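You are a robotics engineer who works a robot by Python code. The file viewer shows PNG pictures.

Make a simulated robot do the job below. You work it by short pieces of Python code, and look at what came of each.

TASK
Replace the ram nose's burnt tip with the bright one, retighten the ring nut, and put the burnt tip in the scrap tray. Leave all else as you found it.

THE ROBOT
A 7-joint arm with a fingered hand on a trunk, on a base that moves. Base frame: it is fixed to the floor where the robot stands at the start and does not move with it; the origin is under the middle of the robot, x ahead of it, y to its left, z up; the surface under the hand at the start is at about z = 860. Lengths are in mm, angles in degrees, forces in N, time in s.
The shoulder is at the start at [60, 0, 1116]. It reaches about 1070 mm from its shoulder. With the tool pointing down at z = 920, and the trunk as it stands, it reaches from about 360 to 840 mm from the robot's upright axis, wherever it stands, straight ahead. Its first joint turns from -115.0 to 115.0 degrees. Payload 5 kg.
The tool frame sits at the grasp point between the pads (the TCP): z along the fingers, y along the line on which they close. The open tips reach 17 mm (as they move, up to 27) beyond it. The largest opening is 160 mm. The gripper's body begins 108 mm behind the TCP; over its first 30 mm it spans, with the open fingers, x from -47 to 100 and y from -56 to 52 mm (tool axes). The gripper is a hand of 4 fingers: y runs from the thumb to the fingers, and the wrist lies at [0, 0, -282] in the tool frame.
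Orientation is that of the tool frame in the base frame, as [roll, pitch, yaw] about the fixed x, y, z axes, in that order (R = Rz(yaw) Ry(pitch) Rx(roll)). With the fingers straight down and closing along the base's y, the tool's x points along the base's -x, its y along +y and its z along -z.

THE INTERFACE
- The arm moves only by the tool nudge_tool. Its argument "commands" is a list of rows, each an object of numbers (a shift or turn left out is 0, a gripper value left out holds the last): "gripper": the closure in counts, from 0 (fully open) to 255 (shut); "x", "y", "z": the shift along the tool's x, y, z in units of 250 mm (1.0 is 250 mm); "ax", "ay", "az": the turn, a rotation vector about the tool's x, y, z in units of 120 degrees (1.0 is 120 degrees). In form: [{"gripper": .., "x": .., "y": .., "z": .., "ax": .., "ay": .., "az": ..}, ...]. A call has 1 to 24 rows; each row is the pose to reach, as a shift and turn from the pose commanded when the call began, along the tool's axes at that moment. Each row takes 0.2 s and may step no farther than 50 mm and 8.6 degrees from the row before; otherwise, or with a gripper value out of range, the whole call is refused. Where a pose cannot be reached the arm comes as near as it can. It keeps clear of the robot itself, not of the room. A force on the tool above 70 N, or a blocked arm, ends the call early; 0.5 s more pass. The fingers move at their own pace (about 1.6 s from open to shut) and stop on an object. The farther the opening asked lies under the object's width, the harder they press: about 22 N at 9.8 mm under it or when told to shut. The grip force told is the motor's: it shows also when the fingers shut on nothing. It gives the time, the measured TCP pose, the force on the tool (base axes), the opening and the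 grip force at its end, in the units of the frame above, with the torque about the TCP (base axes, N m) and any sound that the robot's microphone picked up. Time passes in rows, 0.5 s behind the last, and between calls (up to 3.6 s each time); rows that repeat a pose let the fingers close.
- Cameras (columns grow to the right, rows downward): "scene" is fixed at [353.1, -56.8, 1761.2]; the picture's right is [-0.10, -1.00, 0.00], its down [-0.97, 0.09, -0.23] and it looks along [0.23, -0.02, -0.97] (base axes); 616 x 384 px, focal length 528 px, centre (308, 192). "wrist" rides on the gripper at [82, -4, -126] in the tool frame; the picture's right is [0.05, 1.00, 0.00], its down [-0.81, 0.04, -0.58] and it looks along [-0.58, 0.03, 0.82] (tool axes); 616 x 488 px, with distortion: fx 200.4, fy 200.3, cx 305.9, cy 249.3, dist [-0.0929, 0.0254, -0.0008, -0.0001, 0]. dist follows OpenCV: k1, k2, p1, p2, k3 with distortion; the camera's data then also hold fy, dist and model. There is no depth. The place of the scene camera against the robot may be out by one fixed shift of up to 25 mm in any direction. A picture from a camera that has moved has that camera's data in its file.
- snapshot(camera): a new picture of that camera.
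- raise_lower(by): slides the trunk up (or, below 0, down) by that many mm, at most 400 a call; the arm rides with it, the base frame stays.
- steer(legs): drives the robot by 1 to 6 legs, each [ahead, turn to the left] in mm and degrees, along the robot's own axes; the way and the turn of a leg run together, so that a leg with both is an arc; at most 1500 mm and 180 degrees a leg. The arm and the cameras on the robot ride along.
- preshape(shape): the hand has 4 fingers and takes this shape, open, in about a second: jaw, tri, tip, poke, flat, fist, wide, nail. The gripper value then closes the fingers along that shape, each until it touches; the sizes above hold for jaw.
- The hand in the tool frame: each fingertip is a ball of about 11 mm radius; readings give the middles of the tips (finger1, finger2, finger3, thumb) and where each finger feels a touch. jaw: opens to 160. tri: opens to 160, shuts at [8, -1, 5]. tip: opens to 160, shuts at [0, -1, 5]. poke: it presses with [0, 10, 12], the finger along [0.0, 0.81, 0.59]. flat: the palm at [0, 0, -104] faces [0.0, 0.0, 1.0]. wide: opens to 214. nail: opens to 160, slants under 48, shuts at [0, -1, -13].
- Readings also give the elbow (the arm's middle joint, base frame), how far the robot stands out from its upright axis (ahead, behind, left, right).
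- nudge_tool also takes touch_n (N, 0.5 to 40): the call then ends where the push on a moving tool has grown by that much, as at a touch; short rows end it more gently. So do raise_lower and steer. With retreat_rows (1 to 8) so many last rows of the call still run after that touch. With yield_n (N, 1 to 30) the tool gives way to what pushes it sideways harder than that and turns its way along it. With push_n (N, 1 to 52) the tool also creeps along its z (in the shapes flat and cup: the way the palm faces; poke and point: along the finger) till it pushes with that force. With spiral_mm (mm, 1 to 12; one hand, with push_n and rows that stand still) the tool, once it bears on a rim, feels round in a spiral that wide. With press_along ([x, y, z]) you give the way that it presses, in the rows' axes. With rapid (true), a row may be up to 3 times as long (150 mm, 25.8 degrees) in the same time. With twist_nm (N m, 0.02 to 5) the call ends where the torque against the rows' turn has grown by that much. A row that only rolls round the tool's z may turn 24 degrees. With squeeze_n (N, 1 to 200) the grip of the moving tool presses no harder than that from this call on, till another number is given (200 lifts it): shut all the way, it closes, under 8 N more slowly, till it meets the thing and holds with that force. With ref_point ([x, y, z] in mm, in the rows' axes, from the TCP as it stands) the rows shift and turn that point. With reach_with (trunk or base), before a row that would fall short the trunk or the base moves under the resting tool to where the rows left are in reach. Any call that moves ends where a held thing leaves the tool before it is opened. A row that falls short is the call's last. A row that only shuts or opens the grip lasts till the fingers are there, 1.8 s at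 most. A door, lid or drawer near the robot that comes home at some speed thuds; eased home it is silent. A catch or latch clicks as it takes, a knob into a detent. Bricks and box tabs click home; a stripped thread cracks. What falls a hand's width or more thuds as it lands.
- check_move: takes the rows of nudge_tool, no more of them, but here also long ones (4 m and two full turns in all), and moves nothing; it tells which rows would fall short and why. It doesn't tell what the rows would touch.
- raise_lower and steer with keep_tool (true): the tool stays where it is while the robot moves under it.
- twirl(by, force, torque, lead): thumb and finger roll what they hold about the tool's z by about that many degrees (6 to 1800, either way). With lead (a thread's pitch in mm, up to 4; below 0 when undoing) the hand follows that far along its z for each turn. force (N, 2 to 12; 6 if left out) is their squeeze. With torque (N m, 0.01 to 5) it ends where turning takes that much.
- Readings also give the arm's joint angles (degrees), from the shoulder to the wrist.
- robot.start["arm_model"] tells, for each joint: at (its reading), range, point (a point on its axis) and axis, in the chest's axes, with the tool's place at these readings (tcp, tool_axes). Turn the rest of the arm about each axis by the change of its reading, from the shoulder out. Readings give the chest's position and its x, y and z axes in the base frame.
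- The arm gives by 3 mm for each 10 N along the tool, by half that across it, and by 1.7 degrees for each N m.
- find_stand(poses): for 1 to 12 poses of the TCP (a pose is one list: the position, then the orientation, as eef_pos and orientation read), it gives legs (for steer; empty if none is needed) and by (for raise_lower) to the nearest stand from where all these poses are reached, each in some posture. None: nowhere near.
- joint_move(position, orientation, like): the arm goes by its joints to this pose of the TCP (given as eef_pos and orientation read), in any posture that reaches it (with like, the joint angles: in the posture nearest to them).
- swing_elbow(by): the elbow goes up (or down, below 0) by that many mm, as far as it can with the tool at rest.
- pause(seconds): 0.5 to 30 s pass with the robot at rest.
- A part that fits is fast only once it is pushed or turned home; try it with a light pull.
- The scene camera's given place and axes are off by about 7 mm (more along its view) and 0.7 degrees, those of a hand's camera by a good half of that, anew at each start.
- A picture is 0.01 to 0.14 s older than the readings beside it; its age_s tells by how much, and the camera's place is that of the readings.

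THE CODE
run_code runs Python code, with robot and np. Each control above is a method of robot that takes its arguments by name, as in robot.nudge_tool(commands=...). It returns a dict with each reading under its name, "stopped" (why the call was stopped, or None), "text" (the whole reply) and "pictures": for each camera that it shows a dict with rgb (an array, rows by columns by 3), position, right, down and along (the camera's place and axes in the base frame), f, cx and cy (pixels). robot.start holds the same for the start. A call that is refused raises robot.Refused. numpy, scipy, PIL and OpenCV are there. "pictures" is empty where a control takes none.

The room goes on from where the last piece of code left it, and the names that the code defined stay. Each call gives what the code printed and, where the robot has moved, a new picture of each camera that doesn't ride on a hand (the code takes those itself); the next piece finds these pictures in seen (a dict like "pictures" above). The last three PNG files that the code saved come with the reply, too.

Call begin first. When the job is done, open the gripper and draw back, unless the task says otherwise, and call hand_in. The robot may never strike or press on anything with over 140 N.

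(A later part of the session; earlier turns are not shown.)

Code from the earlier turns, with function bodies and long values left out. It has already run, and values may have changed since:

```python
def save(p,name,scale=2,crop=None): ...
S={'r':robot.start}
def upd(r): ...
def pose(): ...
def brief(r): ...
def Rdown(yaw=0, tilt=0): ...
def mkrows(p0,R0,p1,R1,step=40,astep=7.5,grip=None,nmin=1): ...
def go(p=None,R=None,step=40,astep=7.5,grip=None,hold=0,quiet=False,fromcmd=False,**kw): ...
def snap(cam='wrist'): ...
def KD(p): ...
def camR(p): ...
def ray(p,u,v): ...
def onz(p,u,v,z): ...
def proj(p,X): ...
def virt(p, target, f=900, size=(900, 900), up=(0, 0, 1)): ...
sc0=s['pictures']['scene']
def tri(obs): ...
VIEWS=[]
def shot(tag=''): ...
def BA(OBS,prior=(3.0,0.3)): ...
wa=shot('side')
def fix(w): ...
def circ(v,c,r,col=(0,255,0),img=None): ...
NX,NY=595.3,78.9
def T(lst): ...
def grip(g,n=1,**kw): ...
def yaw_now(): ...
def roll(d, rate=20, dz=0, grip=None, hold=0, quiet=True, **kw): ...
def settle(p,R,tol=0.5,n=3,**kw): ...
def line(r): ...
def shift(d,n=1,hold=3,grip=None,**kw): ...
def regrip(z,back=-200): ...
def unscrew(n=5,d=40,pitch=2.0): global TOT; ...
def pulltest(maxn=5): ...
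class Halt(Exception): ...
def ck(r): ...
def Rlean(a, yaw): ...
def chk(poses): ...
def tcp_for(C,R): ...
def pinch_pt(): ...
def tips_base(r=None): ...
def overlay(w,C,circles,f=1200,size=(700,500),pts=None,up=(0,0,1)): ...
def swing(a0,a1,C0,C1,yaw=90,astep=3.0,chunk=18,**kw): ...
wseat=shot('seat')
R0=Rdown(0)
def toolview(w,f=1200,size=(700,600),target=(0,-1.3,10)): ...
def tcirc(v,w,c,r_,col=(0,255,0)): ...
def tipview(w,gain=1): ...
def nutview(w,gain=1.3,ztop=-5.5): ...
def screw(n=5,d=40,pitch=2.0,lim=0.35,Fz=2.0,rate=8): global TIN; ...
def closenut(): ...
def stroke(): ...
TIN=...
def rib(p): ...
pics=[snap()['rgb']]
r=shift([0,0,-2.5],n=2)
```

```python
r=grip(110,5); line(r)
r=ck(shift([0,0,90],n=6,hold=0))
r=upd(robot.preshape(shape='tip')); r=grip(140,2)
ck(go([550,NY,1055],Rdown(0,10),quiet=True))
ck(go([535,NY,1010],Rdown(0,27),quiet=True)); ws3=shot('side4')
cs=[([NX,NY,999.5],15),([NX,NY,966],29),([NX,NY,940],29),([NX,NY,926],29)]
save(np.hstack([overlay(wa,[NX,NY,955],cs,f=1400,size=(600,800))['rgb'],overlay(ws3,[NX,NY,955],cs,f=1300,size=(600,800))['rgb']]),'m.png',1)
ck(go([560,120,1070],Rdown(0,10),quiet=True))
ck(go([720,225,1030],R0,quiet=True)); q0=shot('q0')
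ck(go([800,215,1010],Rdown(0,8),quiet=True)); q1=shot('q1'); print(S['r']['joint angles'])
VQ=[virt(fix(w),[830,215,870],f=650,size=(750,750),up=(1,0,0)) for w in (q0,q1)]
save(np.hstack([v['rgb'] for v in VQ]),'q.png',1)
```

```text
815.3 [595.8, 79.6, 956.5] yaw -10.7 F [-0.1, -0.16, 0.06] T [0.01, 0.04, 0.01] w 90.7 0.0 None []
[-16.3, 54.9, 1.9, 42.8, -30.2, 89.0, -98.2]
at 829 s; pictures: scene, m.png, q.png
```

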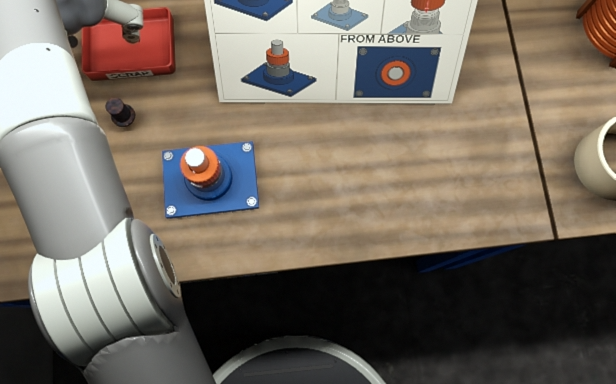

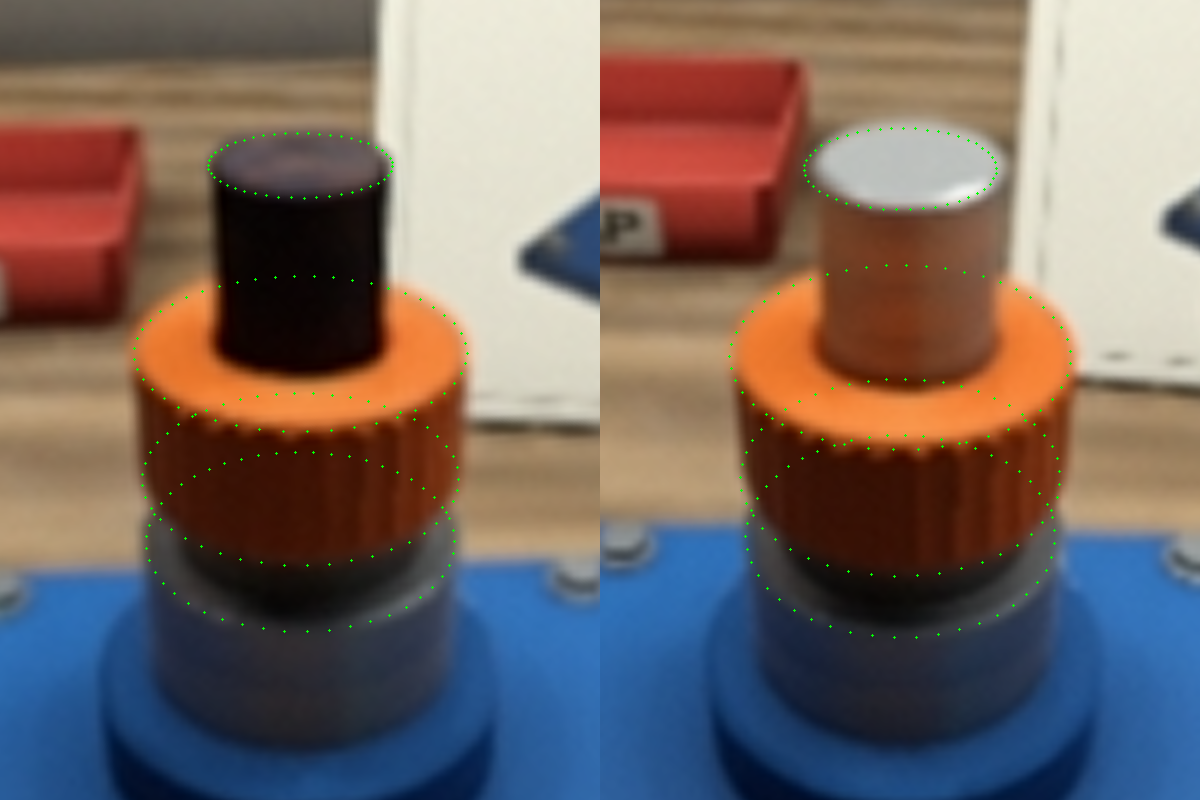

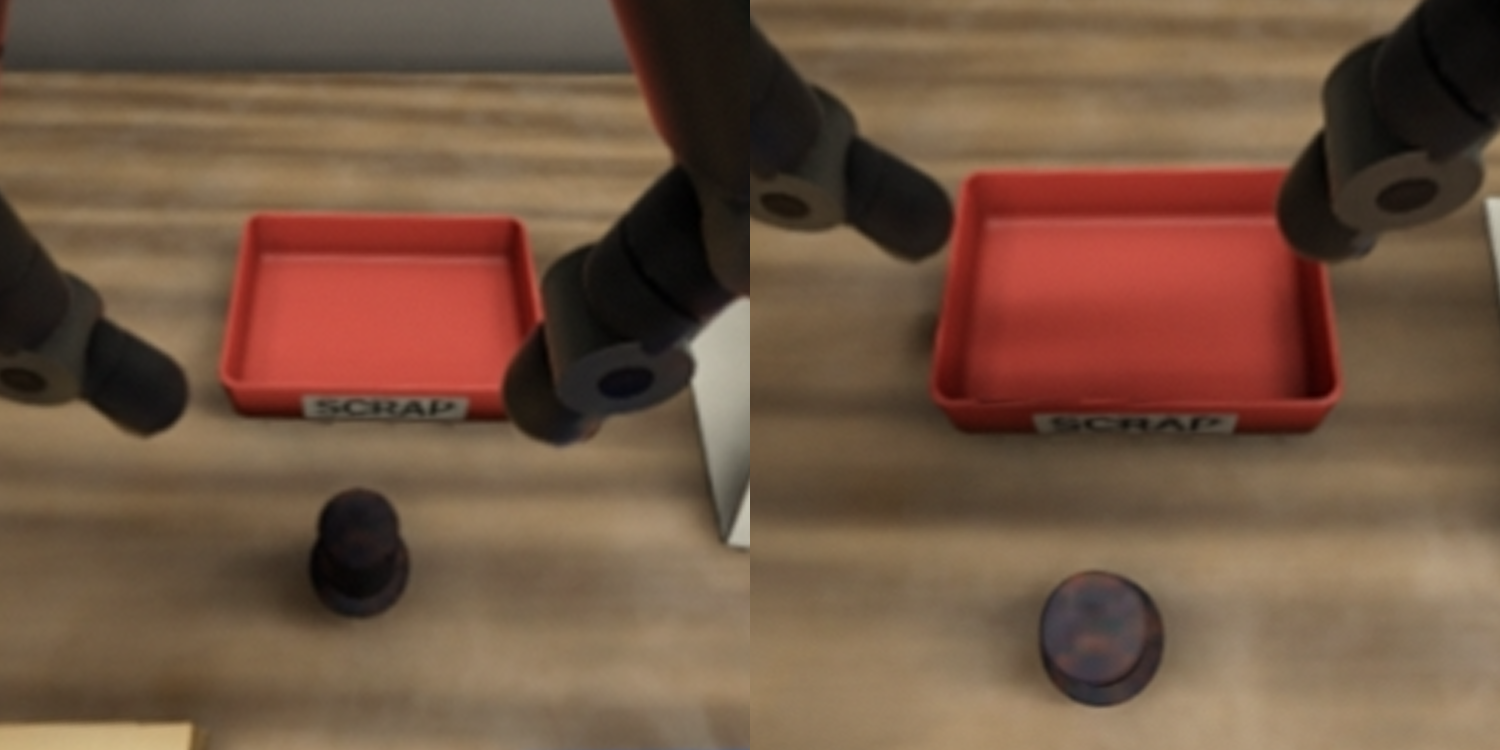

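```python
print('tip',tri([(VQ[0],359,525),(VQ[1],1095-750,626)]))
print('rim near-left',tri([(VQ[0],222,385),(VQ[1],932-750,402)]),'far-left',tri([(VQ[0],247,214),(VQ[1],965-750,171)]))
for u,v_ in [(932,402),(1342,399),(965,171)]: print(onz(VQ[1],u-750,v_,893).round(1))
chk([([720,225,1000],R0),([720,225,920],R0),([720,225,975],R0),([865,213,975],R0),([865,213,922],R0)])
print(robot.find_stand(poses=[[720,225,920,180,0,180],[865,213,975,180,0,180],[865,213,922,180,0,180]]))
```

```text
tip (array([721.33395138, 221.48936846, 937.49986478]), [0.1, 0.1])
rim near-left (array([805.07034156, 287.86253847, 898.36270672]), [0.6, 0.6]) far-left (array([925.3389747 , 289.511863  , 894.65255622]), [0.2, 0.2])
[807.7 290.3 893. ]
[807.5 130.3 893. ]
[927.1 290.3 893. ]
would fall short: row 4, 5 (row 4: the arm is stretched; short by 65.0 mm and 0.0 degrees; no clear posture reaches the last pose from here; it does with the base 200.0 mm ahead and 0.0 to the left; it does with the tool turned by [21.0, -21.0, 0.0] degrees about the base axes; with reach_with the robot looks for a place from which the rows are in reach)
fingertips at the last pose, as now bent (base frame): [[835.0, 338.0, 937.0], [866.0, 260.0, 916.0], [895.0, 336.0, 934.0], [866.0, 165.0, 918.0]]
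{'stopped': None, 'text': 'legs: [[0.0, 18.4], [237.2, 0.0], [0.0, -18.4]]\nby: 0.0', 'legs': [[0.0, 18.4], [237.2, 0.0], [0.0, -18.4]], 'by': 0.0, 'pictures': {}}
at 829 s; pictures: scene
```

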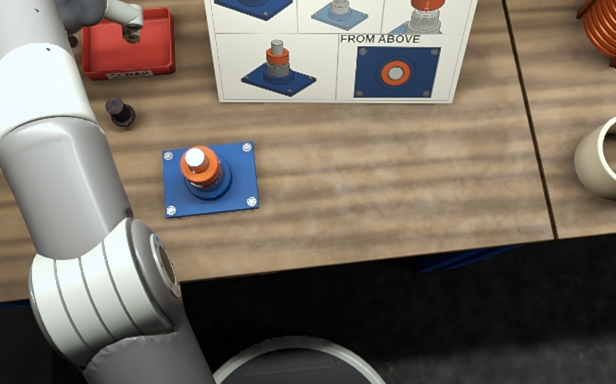

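```python
OT=np.array([720.5,223,914.5])
ck(go([720,224,990],R0,quiet=True))
settle(tcp_for(OT+[0,0,40],R0),R0,tol=1.0,n=2)
ck(go(tcp_for(OT,R0),R0,step=6,touch_n=3,quiet=True)); settle(tcp_for(OT,R0),R0,tol=1.0,n=2); print(pinch_pt().round(1))
w=shot('o0'); save(np.hstack([tipview(wseat,2),tipview(w,2)]),'m.png',1)
```

```text
[721.3 223.6 914.5]
at 835 s; pictures: scene, m.png
```

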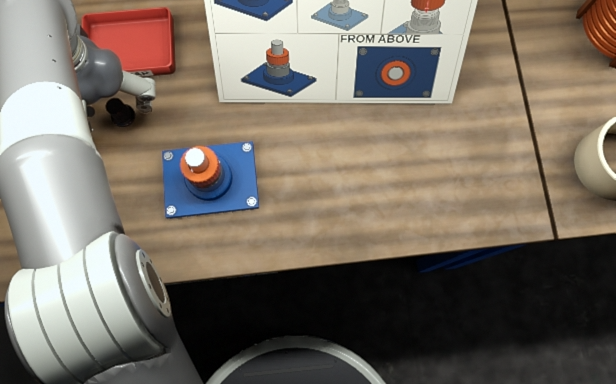

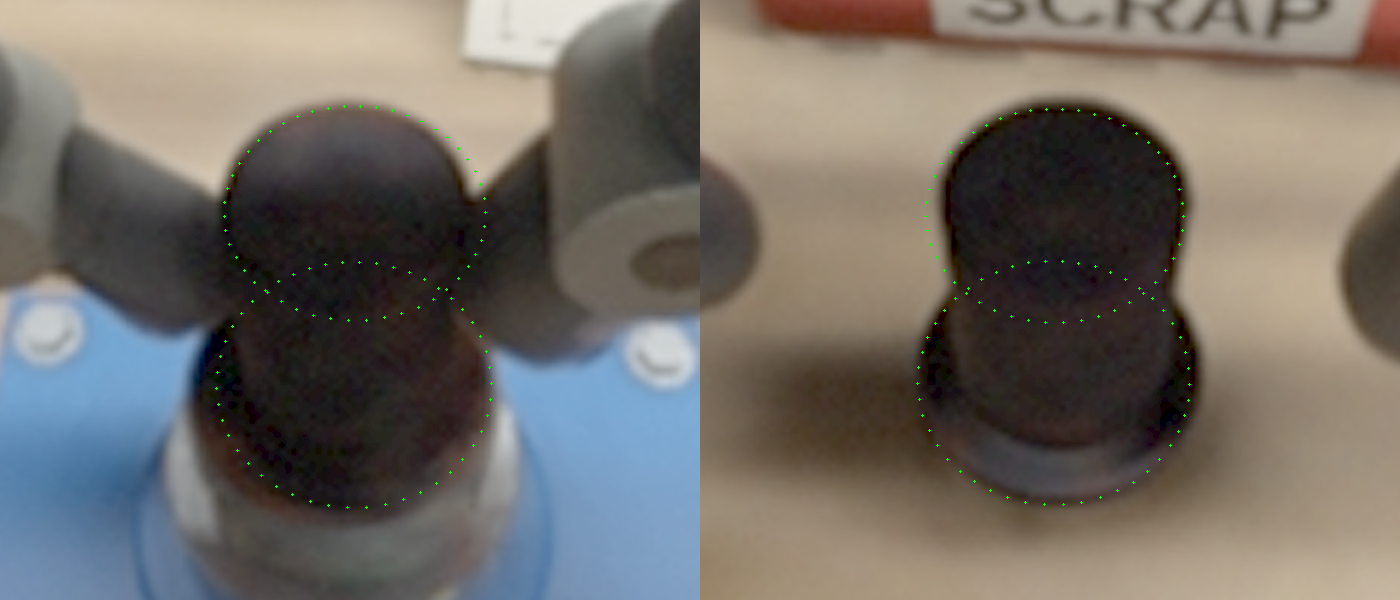

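```python
ck(shift([0,-1.5,0],hold=1))
rows=[dict(gripper=g) for g in (160,175,185,192,198,204,210,216,230,255,255,255)]
r=upd(robot.nudge_tool(commands=rows,squeeze_n=16)); r=upd(robot.pause(seconds=1.5)); line(r); print(r['fingertips'],r.get('touch'))
r=ck(shift([0,0,12],n=4,hold=3)); line(r)
r=ck(shift([0,0,42],n=6,hold=0)); line(r)
RT=Rdown(0,28)
r=ck(go(tcp_for([760,218,968],RT),RT,step=8,astep=3,quiet=True)); line(r)
r=ck(go(tcp_for([883,214,965],RT),RT,step=8,astep=3,quiet=True,hold=2)); line(r); print(r['joint angles'],r['elbow'],pinch_pt().round(1),[l for l in r['text'].split('\n') if 'reach' in l])
w=shot('o1'); save(w,'w.png',2); print(tips_base())
```

```text
840.6 [721.0, 223.5, 919.4] yaw 0.0 F [-0.1, -0.05, 0.19] T [0.06, 0.01, -0.01] w 29.2 16.1 None []
[[30.3, 102.4, 2.1], [0.2, 21.6, 5.4], [-30.0, 94.6, 4.4], [-0.4, -25.5, 4.0]] [None, [1.1, 13.9, 4.4], None, [0.7, -16.0, 3.8]]
842.1 [721.3, 222.7, 932.2] yaw 0.0 F [-0.03, -0.03, -3.58] T [-0.02, 0.01, -0.02] w 29.1 16.5 None []
843.7 [722.2, 223.8, 973.9] yaw 0.0 F [0.1, 0.2, -2.7] T [0.03, 0.02, 0.0] w 28.8 15.9 None []
846.3 [754.7, 219.3, 973.7] yaw 0.3 F [-0.3, -0.9, -3.9] T [0.02, 0.04, 0.0] w 28.8 16.5 None []
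850.2 [882.4, 214.2, 967.8] yaw 0.3 F [0.15, 0.1, -3.39] T [-0.03, 0.01, -0.01] w 28.8 15.6 None []
[-17.3, 54.6, -0.1, 54.1, -25.0, 52.7, -80.9] [382.8, 101.7, 1305.9] [884.8 212.9 963.2] []
[[855.9 316.5 951.8]
 [884.4 235.8 963. ]
 [910.4 308.9 977.9]
 [884.5 188.7 964.6]]
at 851 s; pictures: scene, w.png
```

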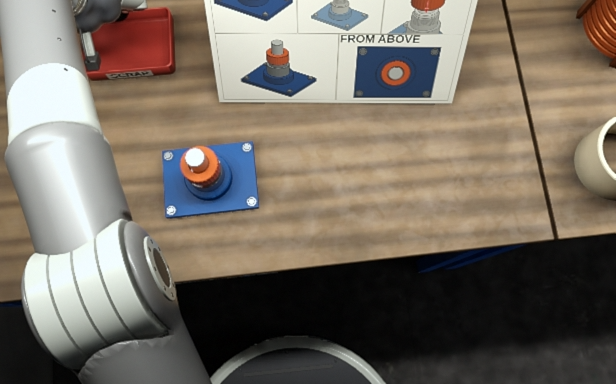

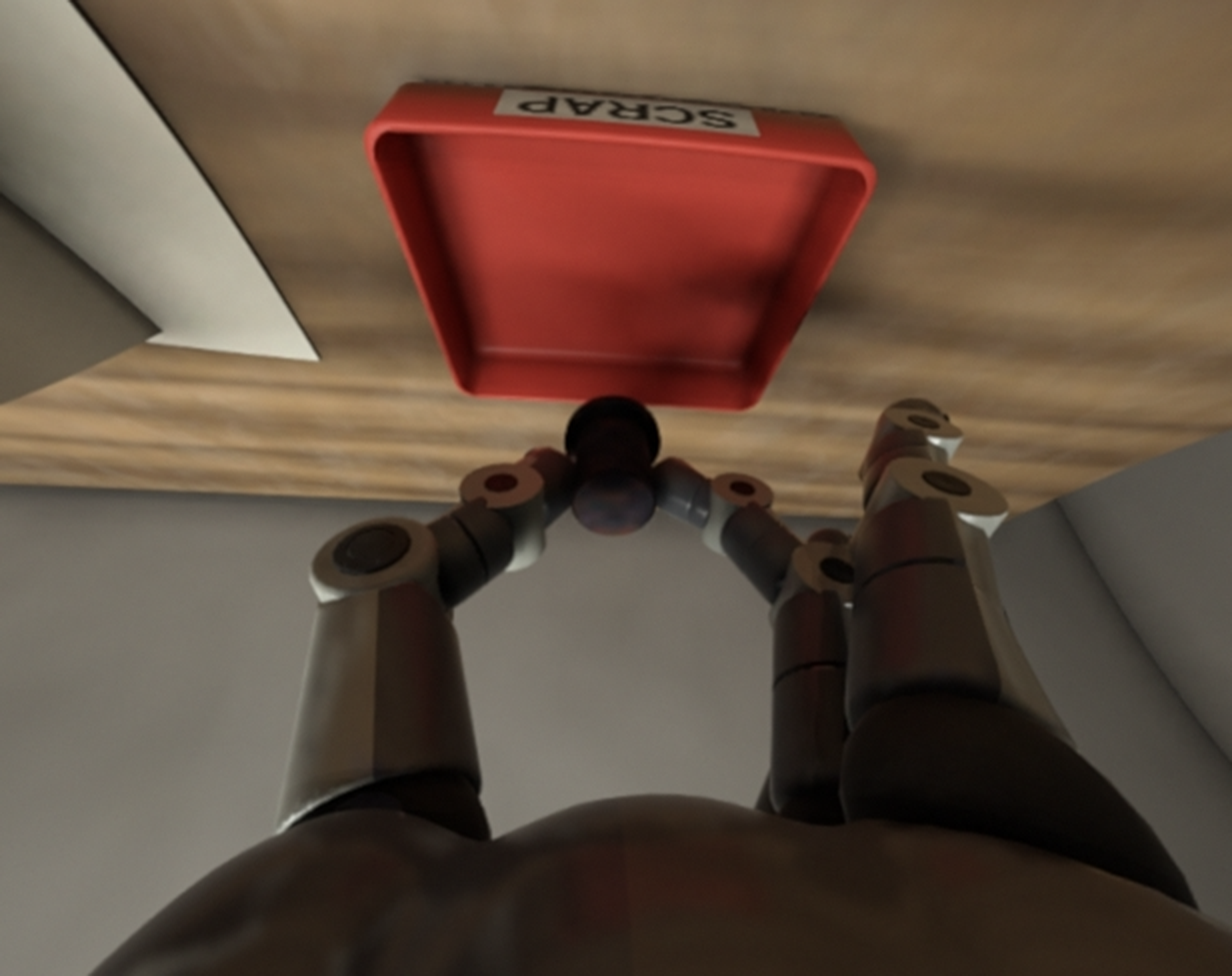

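```python
r=ck(go(tcp_for([876,216,930],RT),RT,step=5,quiet=True,hold=2,touch_n=3)); line(r); print(pinch_pt().round(1))
r=shift([0,0,-20],n=18,hold=2,touch_n=2); line(r); P0=pinch_pt(); print(P0.round(1))
r=upd(robot.pause(seconds=0.8)); line(r)
if P0[2]<921:
    for dx,dz in [(-7,-3),(-6,-3.5),(-6,-4.5),(-5,-5)]:
        r=shift([dx,0,dz],n=3,hold=3); line(r); print(pinch_pt().round(1),r['touch'])
        if r['stopped'] or r['mean force'][2]>4: break
w=shot('o2'); save(w,'w.png',2)
```

```text
853.3 [873.0, 217.9, 936.8] yaw -0.5 F [0.09, -0.02, -3.62] T [0.0, 0.05, 0.0] w 28.8 15.9 None []
[875.4 216.6 932.2]
856.6 [873.7, 218.4, 922.8] yaw -0.5 F [0.0, 0.3, -2.1] T [-0.03, 0.04, -0.01] w 29.1 15.6 stopped in row 14: the force on the tool changed by as much as was asked; the commanded pose now lies on the row's line, as far along as the tool got []
[876.2 217.1 918.2]
857.5 [873.7, 218.4, 922.8] yaw -0.5 F [0.08, -0.57, -2.23] T [-0.02, 0.03, -0.03] w 29.1 16.7 None []
858.7 [866.9, 217.8, 919.4] yaw -0.6 F [0.24, 0.38, -0.73] T [0.04, -0.06, 0.03] w 29.1 15.9 None []
[869.4 216.5 914.8] [None, [1.0, 13.8, 4.3], None, [-1.0, -16.5, 3.2]]
860.0 [861.0, 216.2, 915.9] yaw -0.6 F [0.38, 0.51, -0.44] T [0.02, -0.06, 0.04] w 29.1 15.9 None []
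[863.5 214.9 911.3] [None, [0.4, 14.1, 5.2], None, [0.1, -16.4, 3.0]]
861.3 [854.0, 216.8, 912.2] yaw -0.6 F [-0.9, 0.27, 1.09] T [0.03, -0.08, 0.0] w 29.1 15.8 None []
[856.5 215.5 907.6] [None, [0.9, 14.2, 5.8], None, [0.7, -16.0, 3.2]]
862.6 [848.4, 216.6, 906.5] yaw -0.6 F [-0.56, 0.7, 0.19] T [0.03, -0.07, 0.03] w 29.1 16.0 None []
[850.9 215.3 901.9] [None, [1.1, 14.4, 5.0], None, [-0.4, -15.9, 3.6]]
at 864 s; pictures: scene, w.png
```

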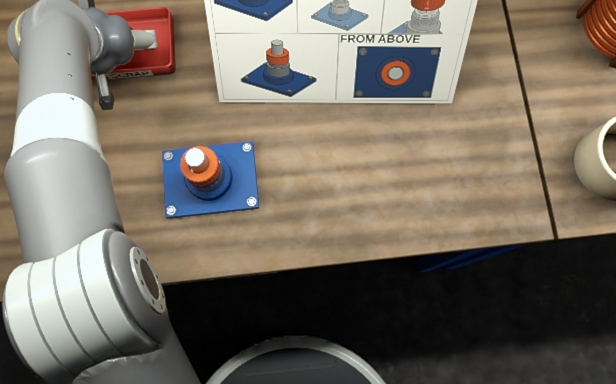

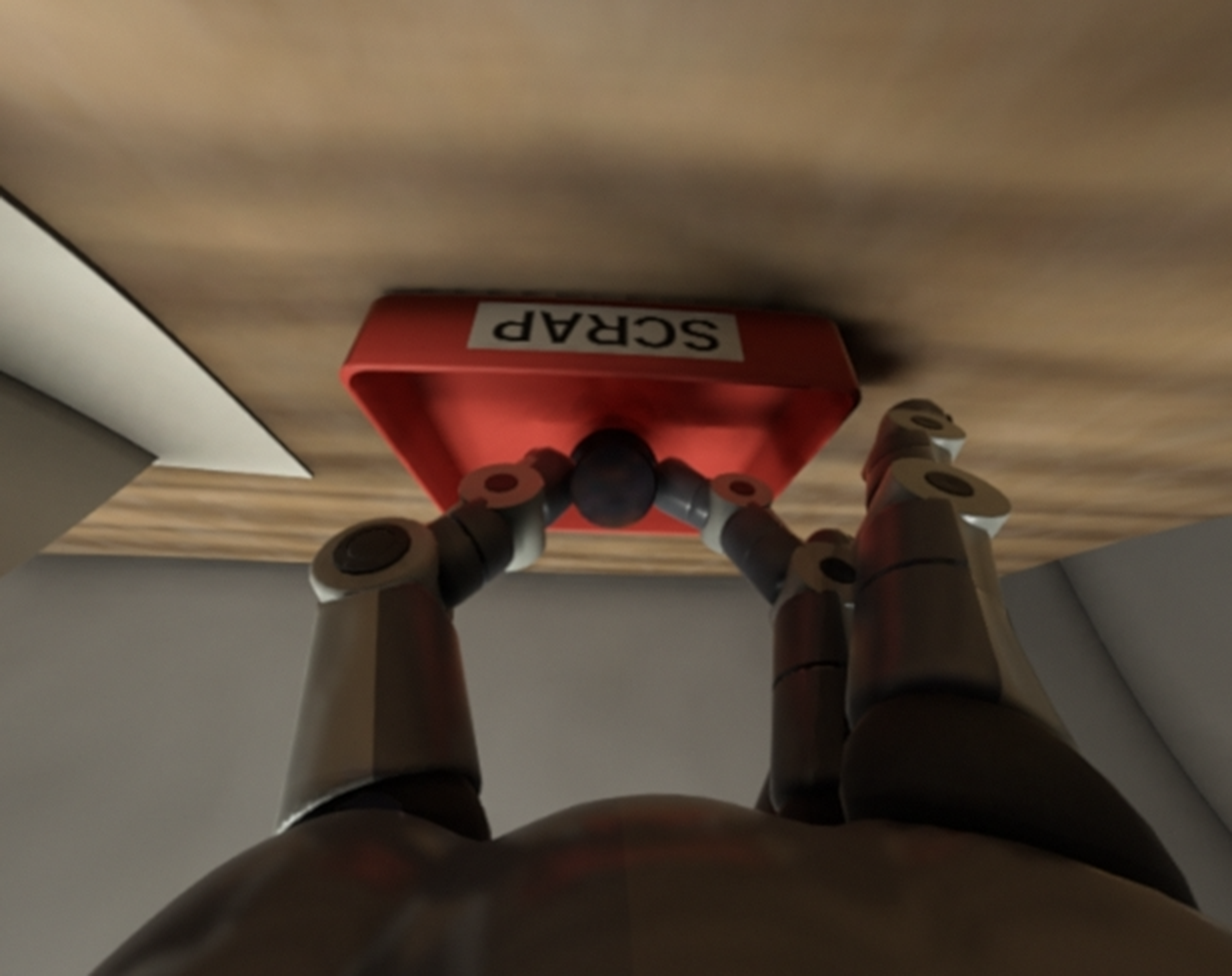

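```python
for dx,dz in [(-3,-5),(-2,-5)]:
    r=shift([dx,0,dz],n=3,hold=3); line(r); print(pinch_pt().round(1),r['touch'])
    if r['stopped'] or r['mean force'][2]>3 or r['touch'][0] is not None: break
rows=[dict(gripper=g) for g in (230,225,220,216,212,208,204,200,195,188,180,180,180)]
r=upd(robot.nudge_tool(commands=rows)); line(r)
w=shot('o3'); save(w,'w.png',1.5)
r=shift([0,0,80],n=10,hold=1,touch_n=4); line(r)
r=ck(go([790,215,1030],Rdown(0,12),quiet=True)); q2=shot('q2')
save(virt(fix(q2),[865,210,870],f=900,size=(900,700),up=(1,0,0)),'q.png',1)
```

```text
864.9 [845.9, 217.9, 902.2] yaw -0.5 F [-1.0, 0.27, 0.28] T [0.01, -0.02, 0.02] w 29.1 16.0 None []
[848.3 216.6 897.6] [None, [0.1, 12.7, 4.6], None, [0.9, -16.1, 3.2]]
866.2 [844.5, 217.9, 899.5] yaw -0.5 F [-0.8, 1.02, 3.53] T [-0.01, -0.09, -0.01] w 29.2 15.7 None []
[847.  216.6 894.9] [None, [-0.8, 12.9, 5.2], None, [0.4, -15.2, 2.9]]
870.2 [845.7, 217.8, 900.2] yaw -0.5 F [0.37, -0.11, -0.1] T [0.01, 0.03, -0.01] w 48.1 0.1 None []
875.1 [844.9, 217.3, 975.8] yaw -0.4 F [0.2, 0.1, -0.5] T [0.0, -0.02, 0.01] w 48.1 0.1 None []
at 877 s; pictures: scene, w.png, q.png
```

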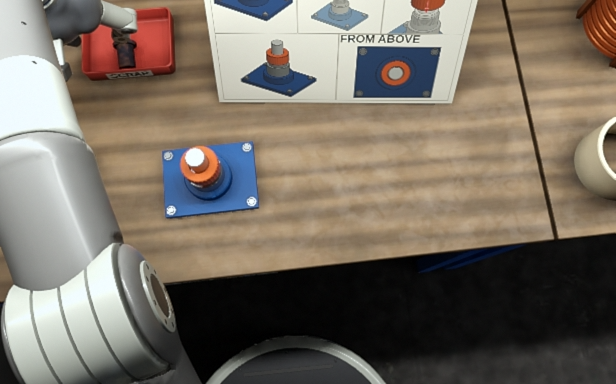

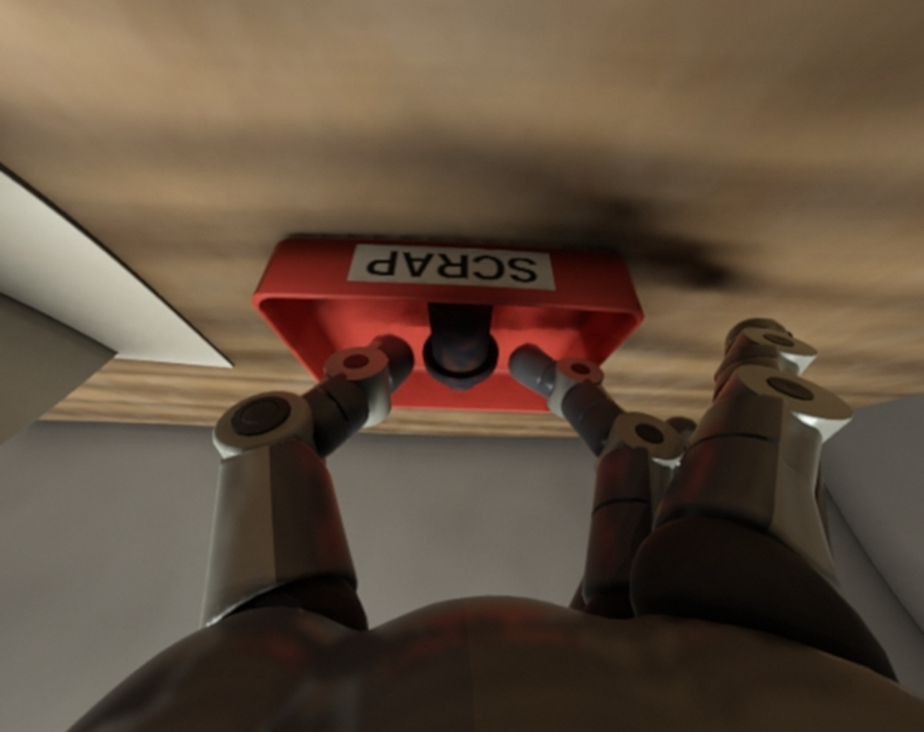

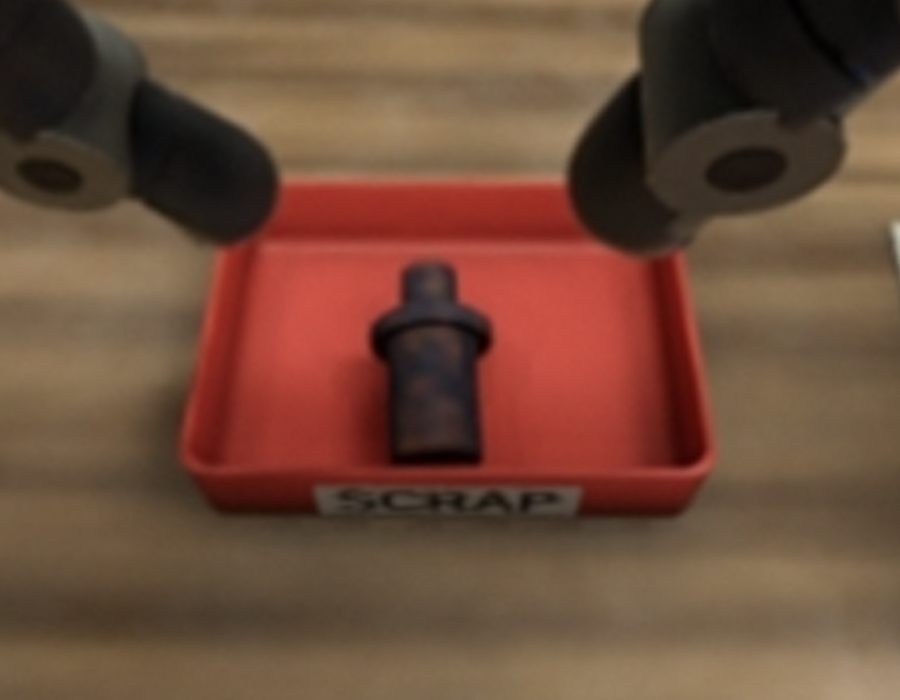

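```python
ck(go([620,150,1110],R0,quiet=True))
r=upd(robot.preshape(shape='jaw')); r=grip(0,2)
ck(go([498,-218,1100],R0,quiet=True)); r=upd(robot.pause(seconds=3)); brief(r)
sf=snap('scene'); wf=shot('end')
save(np.vstack([sc0['rgb'],sf['rgb']]),'m.png',1.8); save(wf,'w.png',1.5)
```

```text
{'clock': 885.8, 'eef_pos': [498.7, -221.1, 1106.2], 'orientation': [180.0, -0.1, -179.9], 'contact_force': [-0.4, 0.1, -0.2], 'wrist_torque': [0.0, -0.01, -0.03], 'grip_width': 160.1, 'grip_force': 0.1, 'stopped': None}
  | mean force: [0.0, 0.02, 0.11]
at 887 s; pictures: scene, m.png, w.png
```

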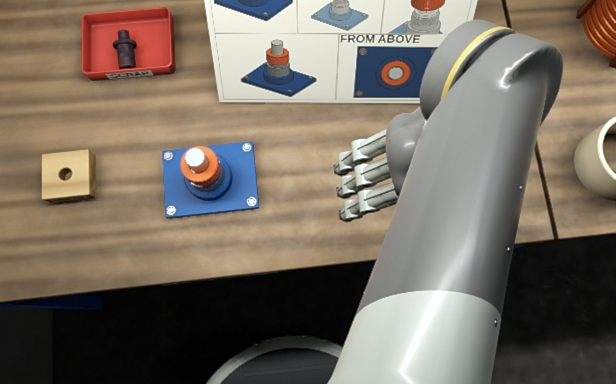

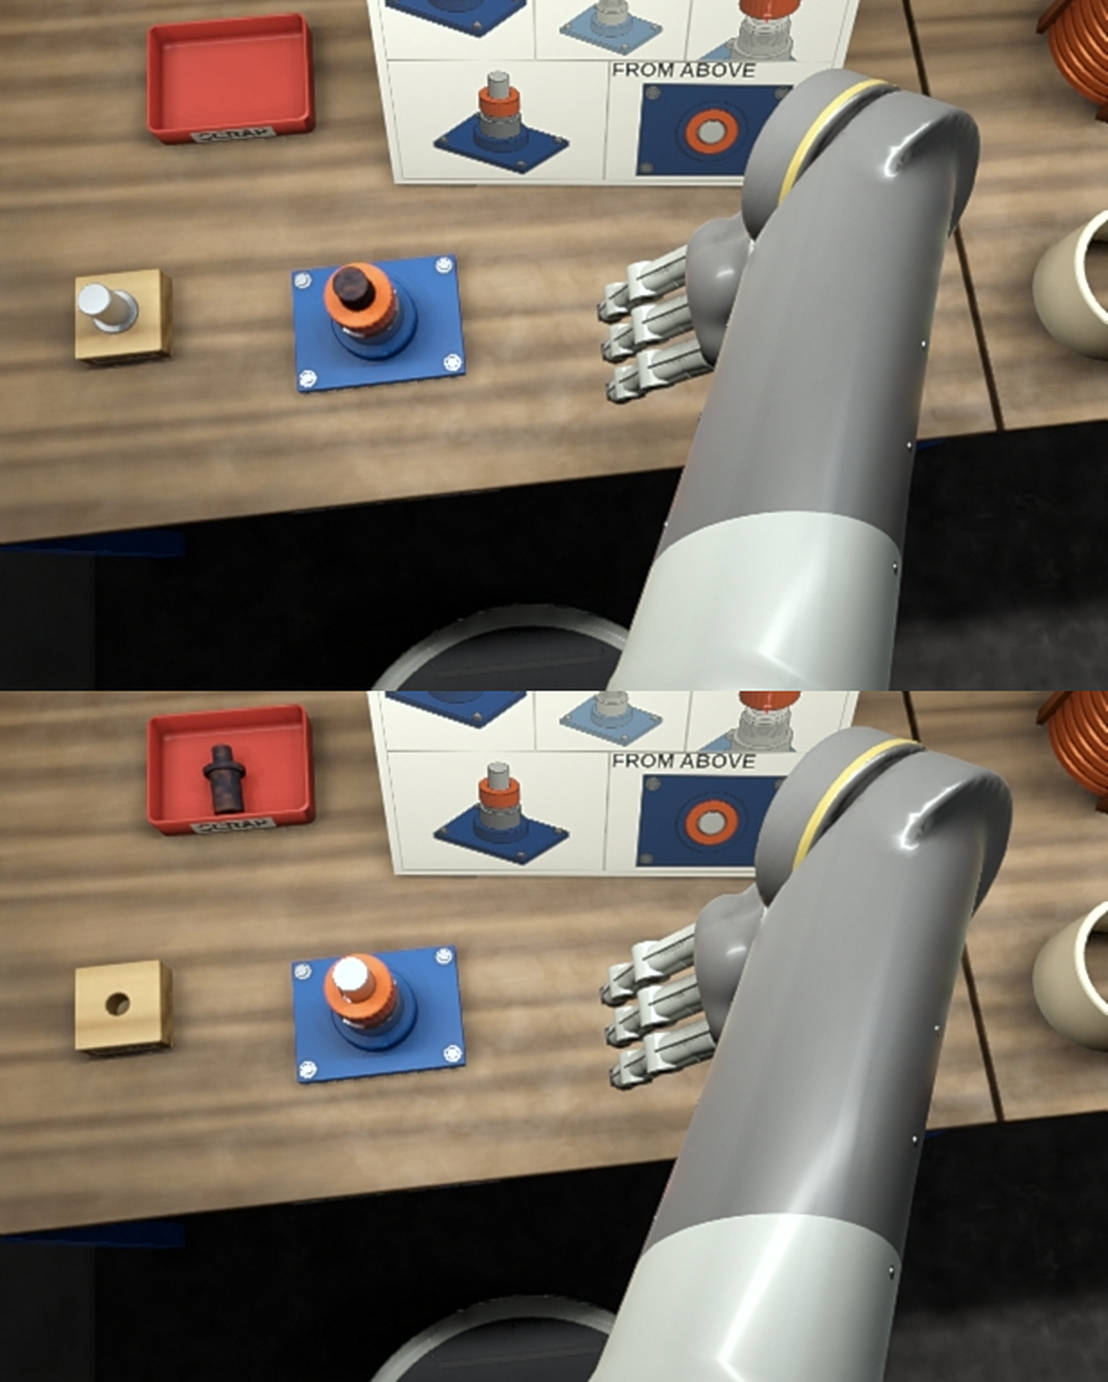

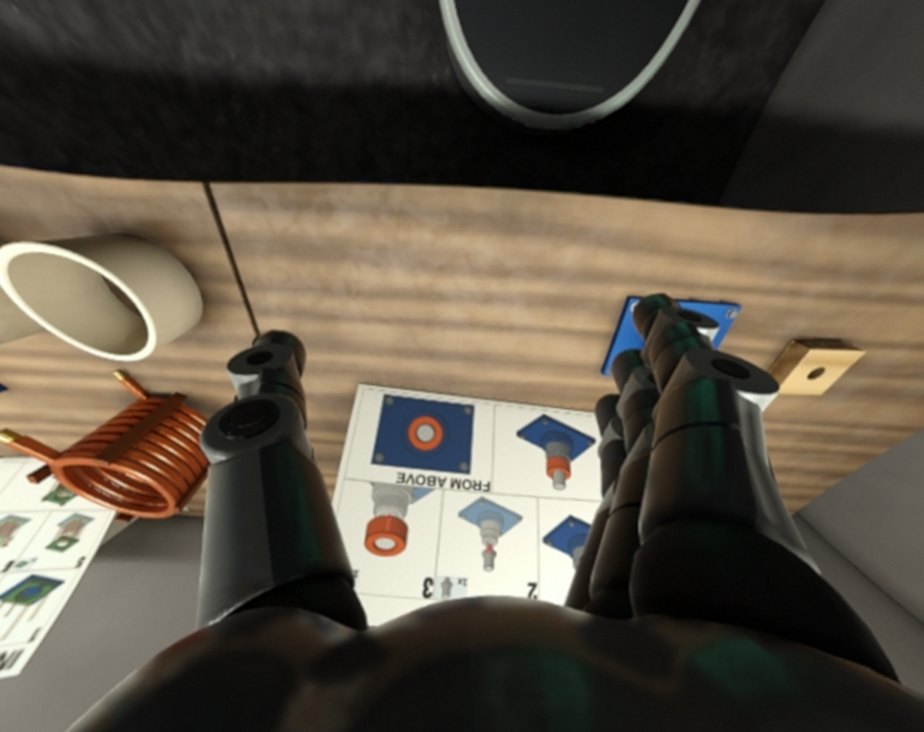

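Request:
hand_in()

```text
Handed in.
```

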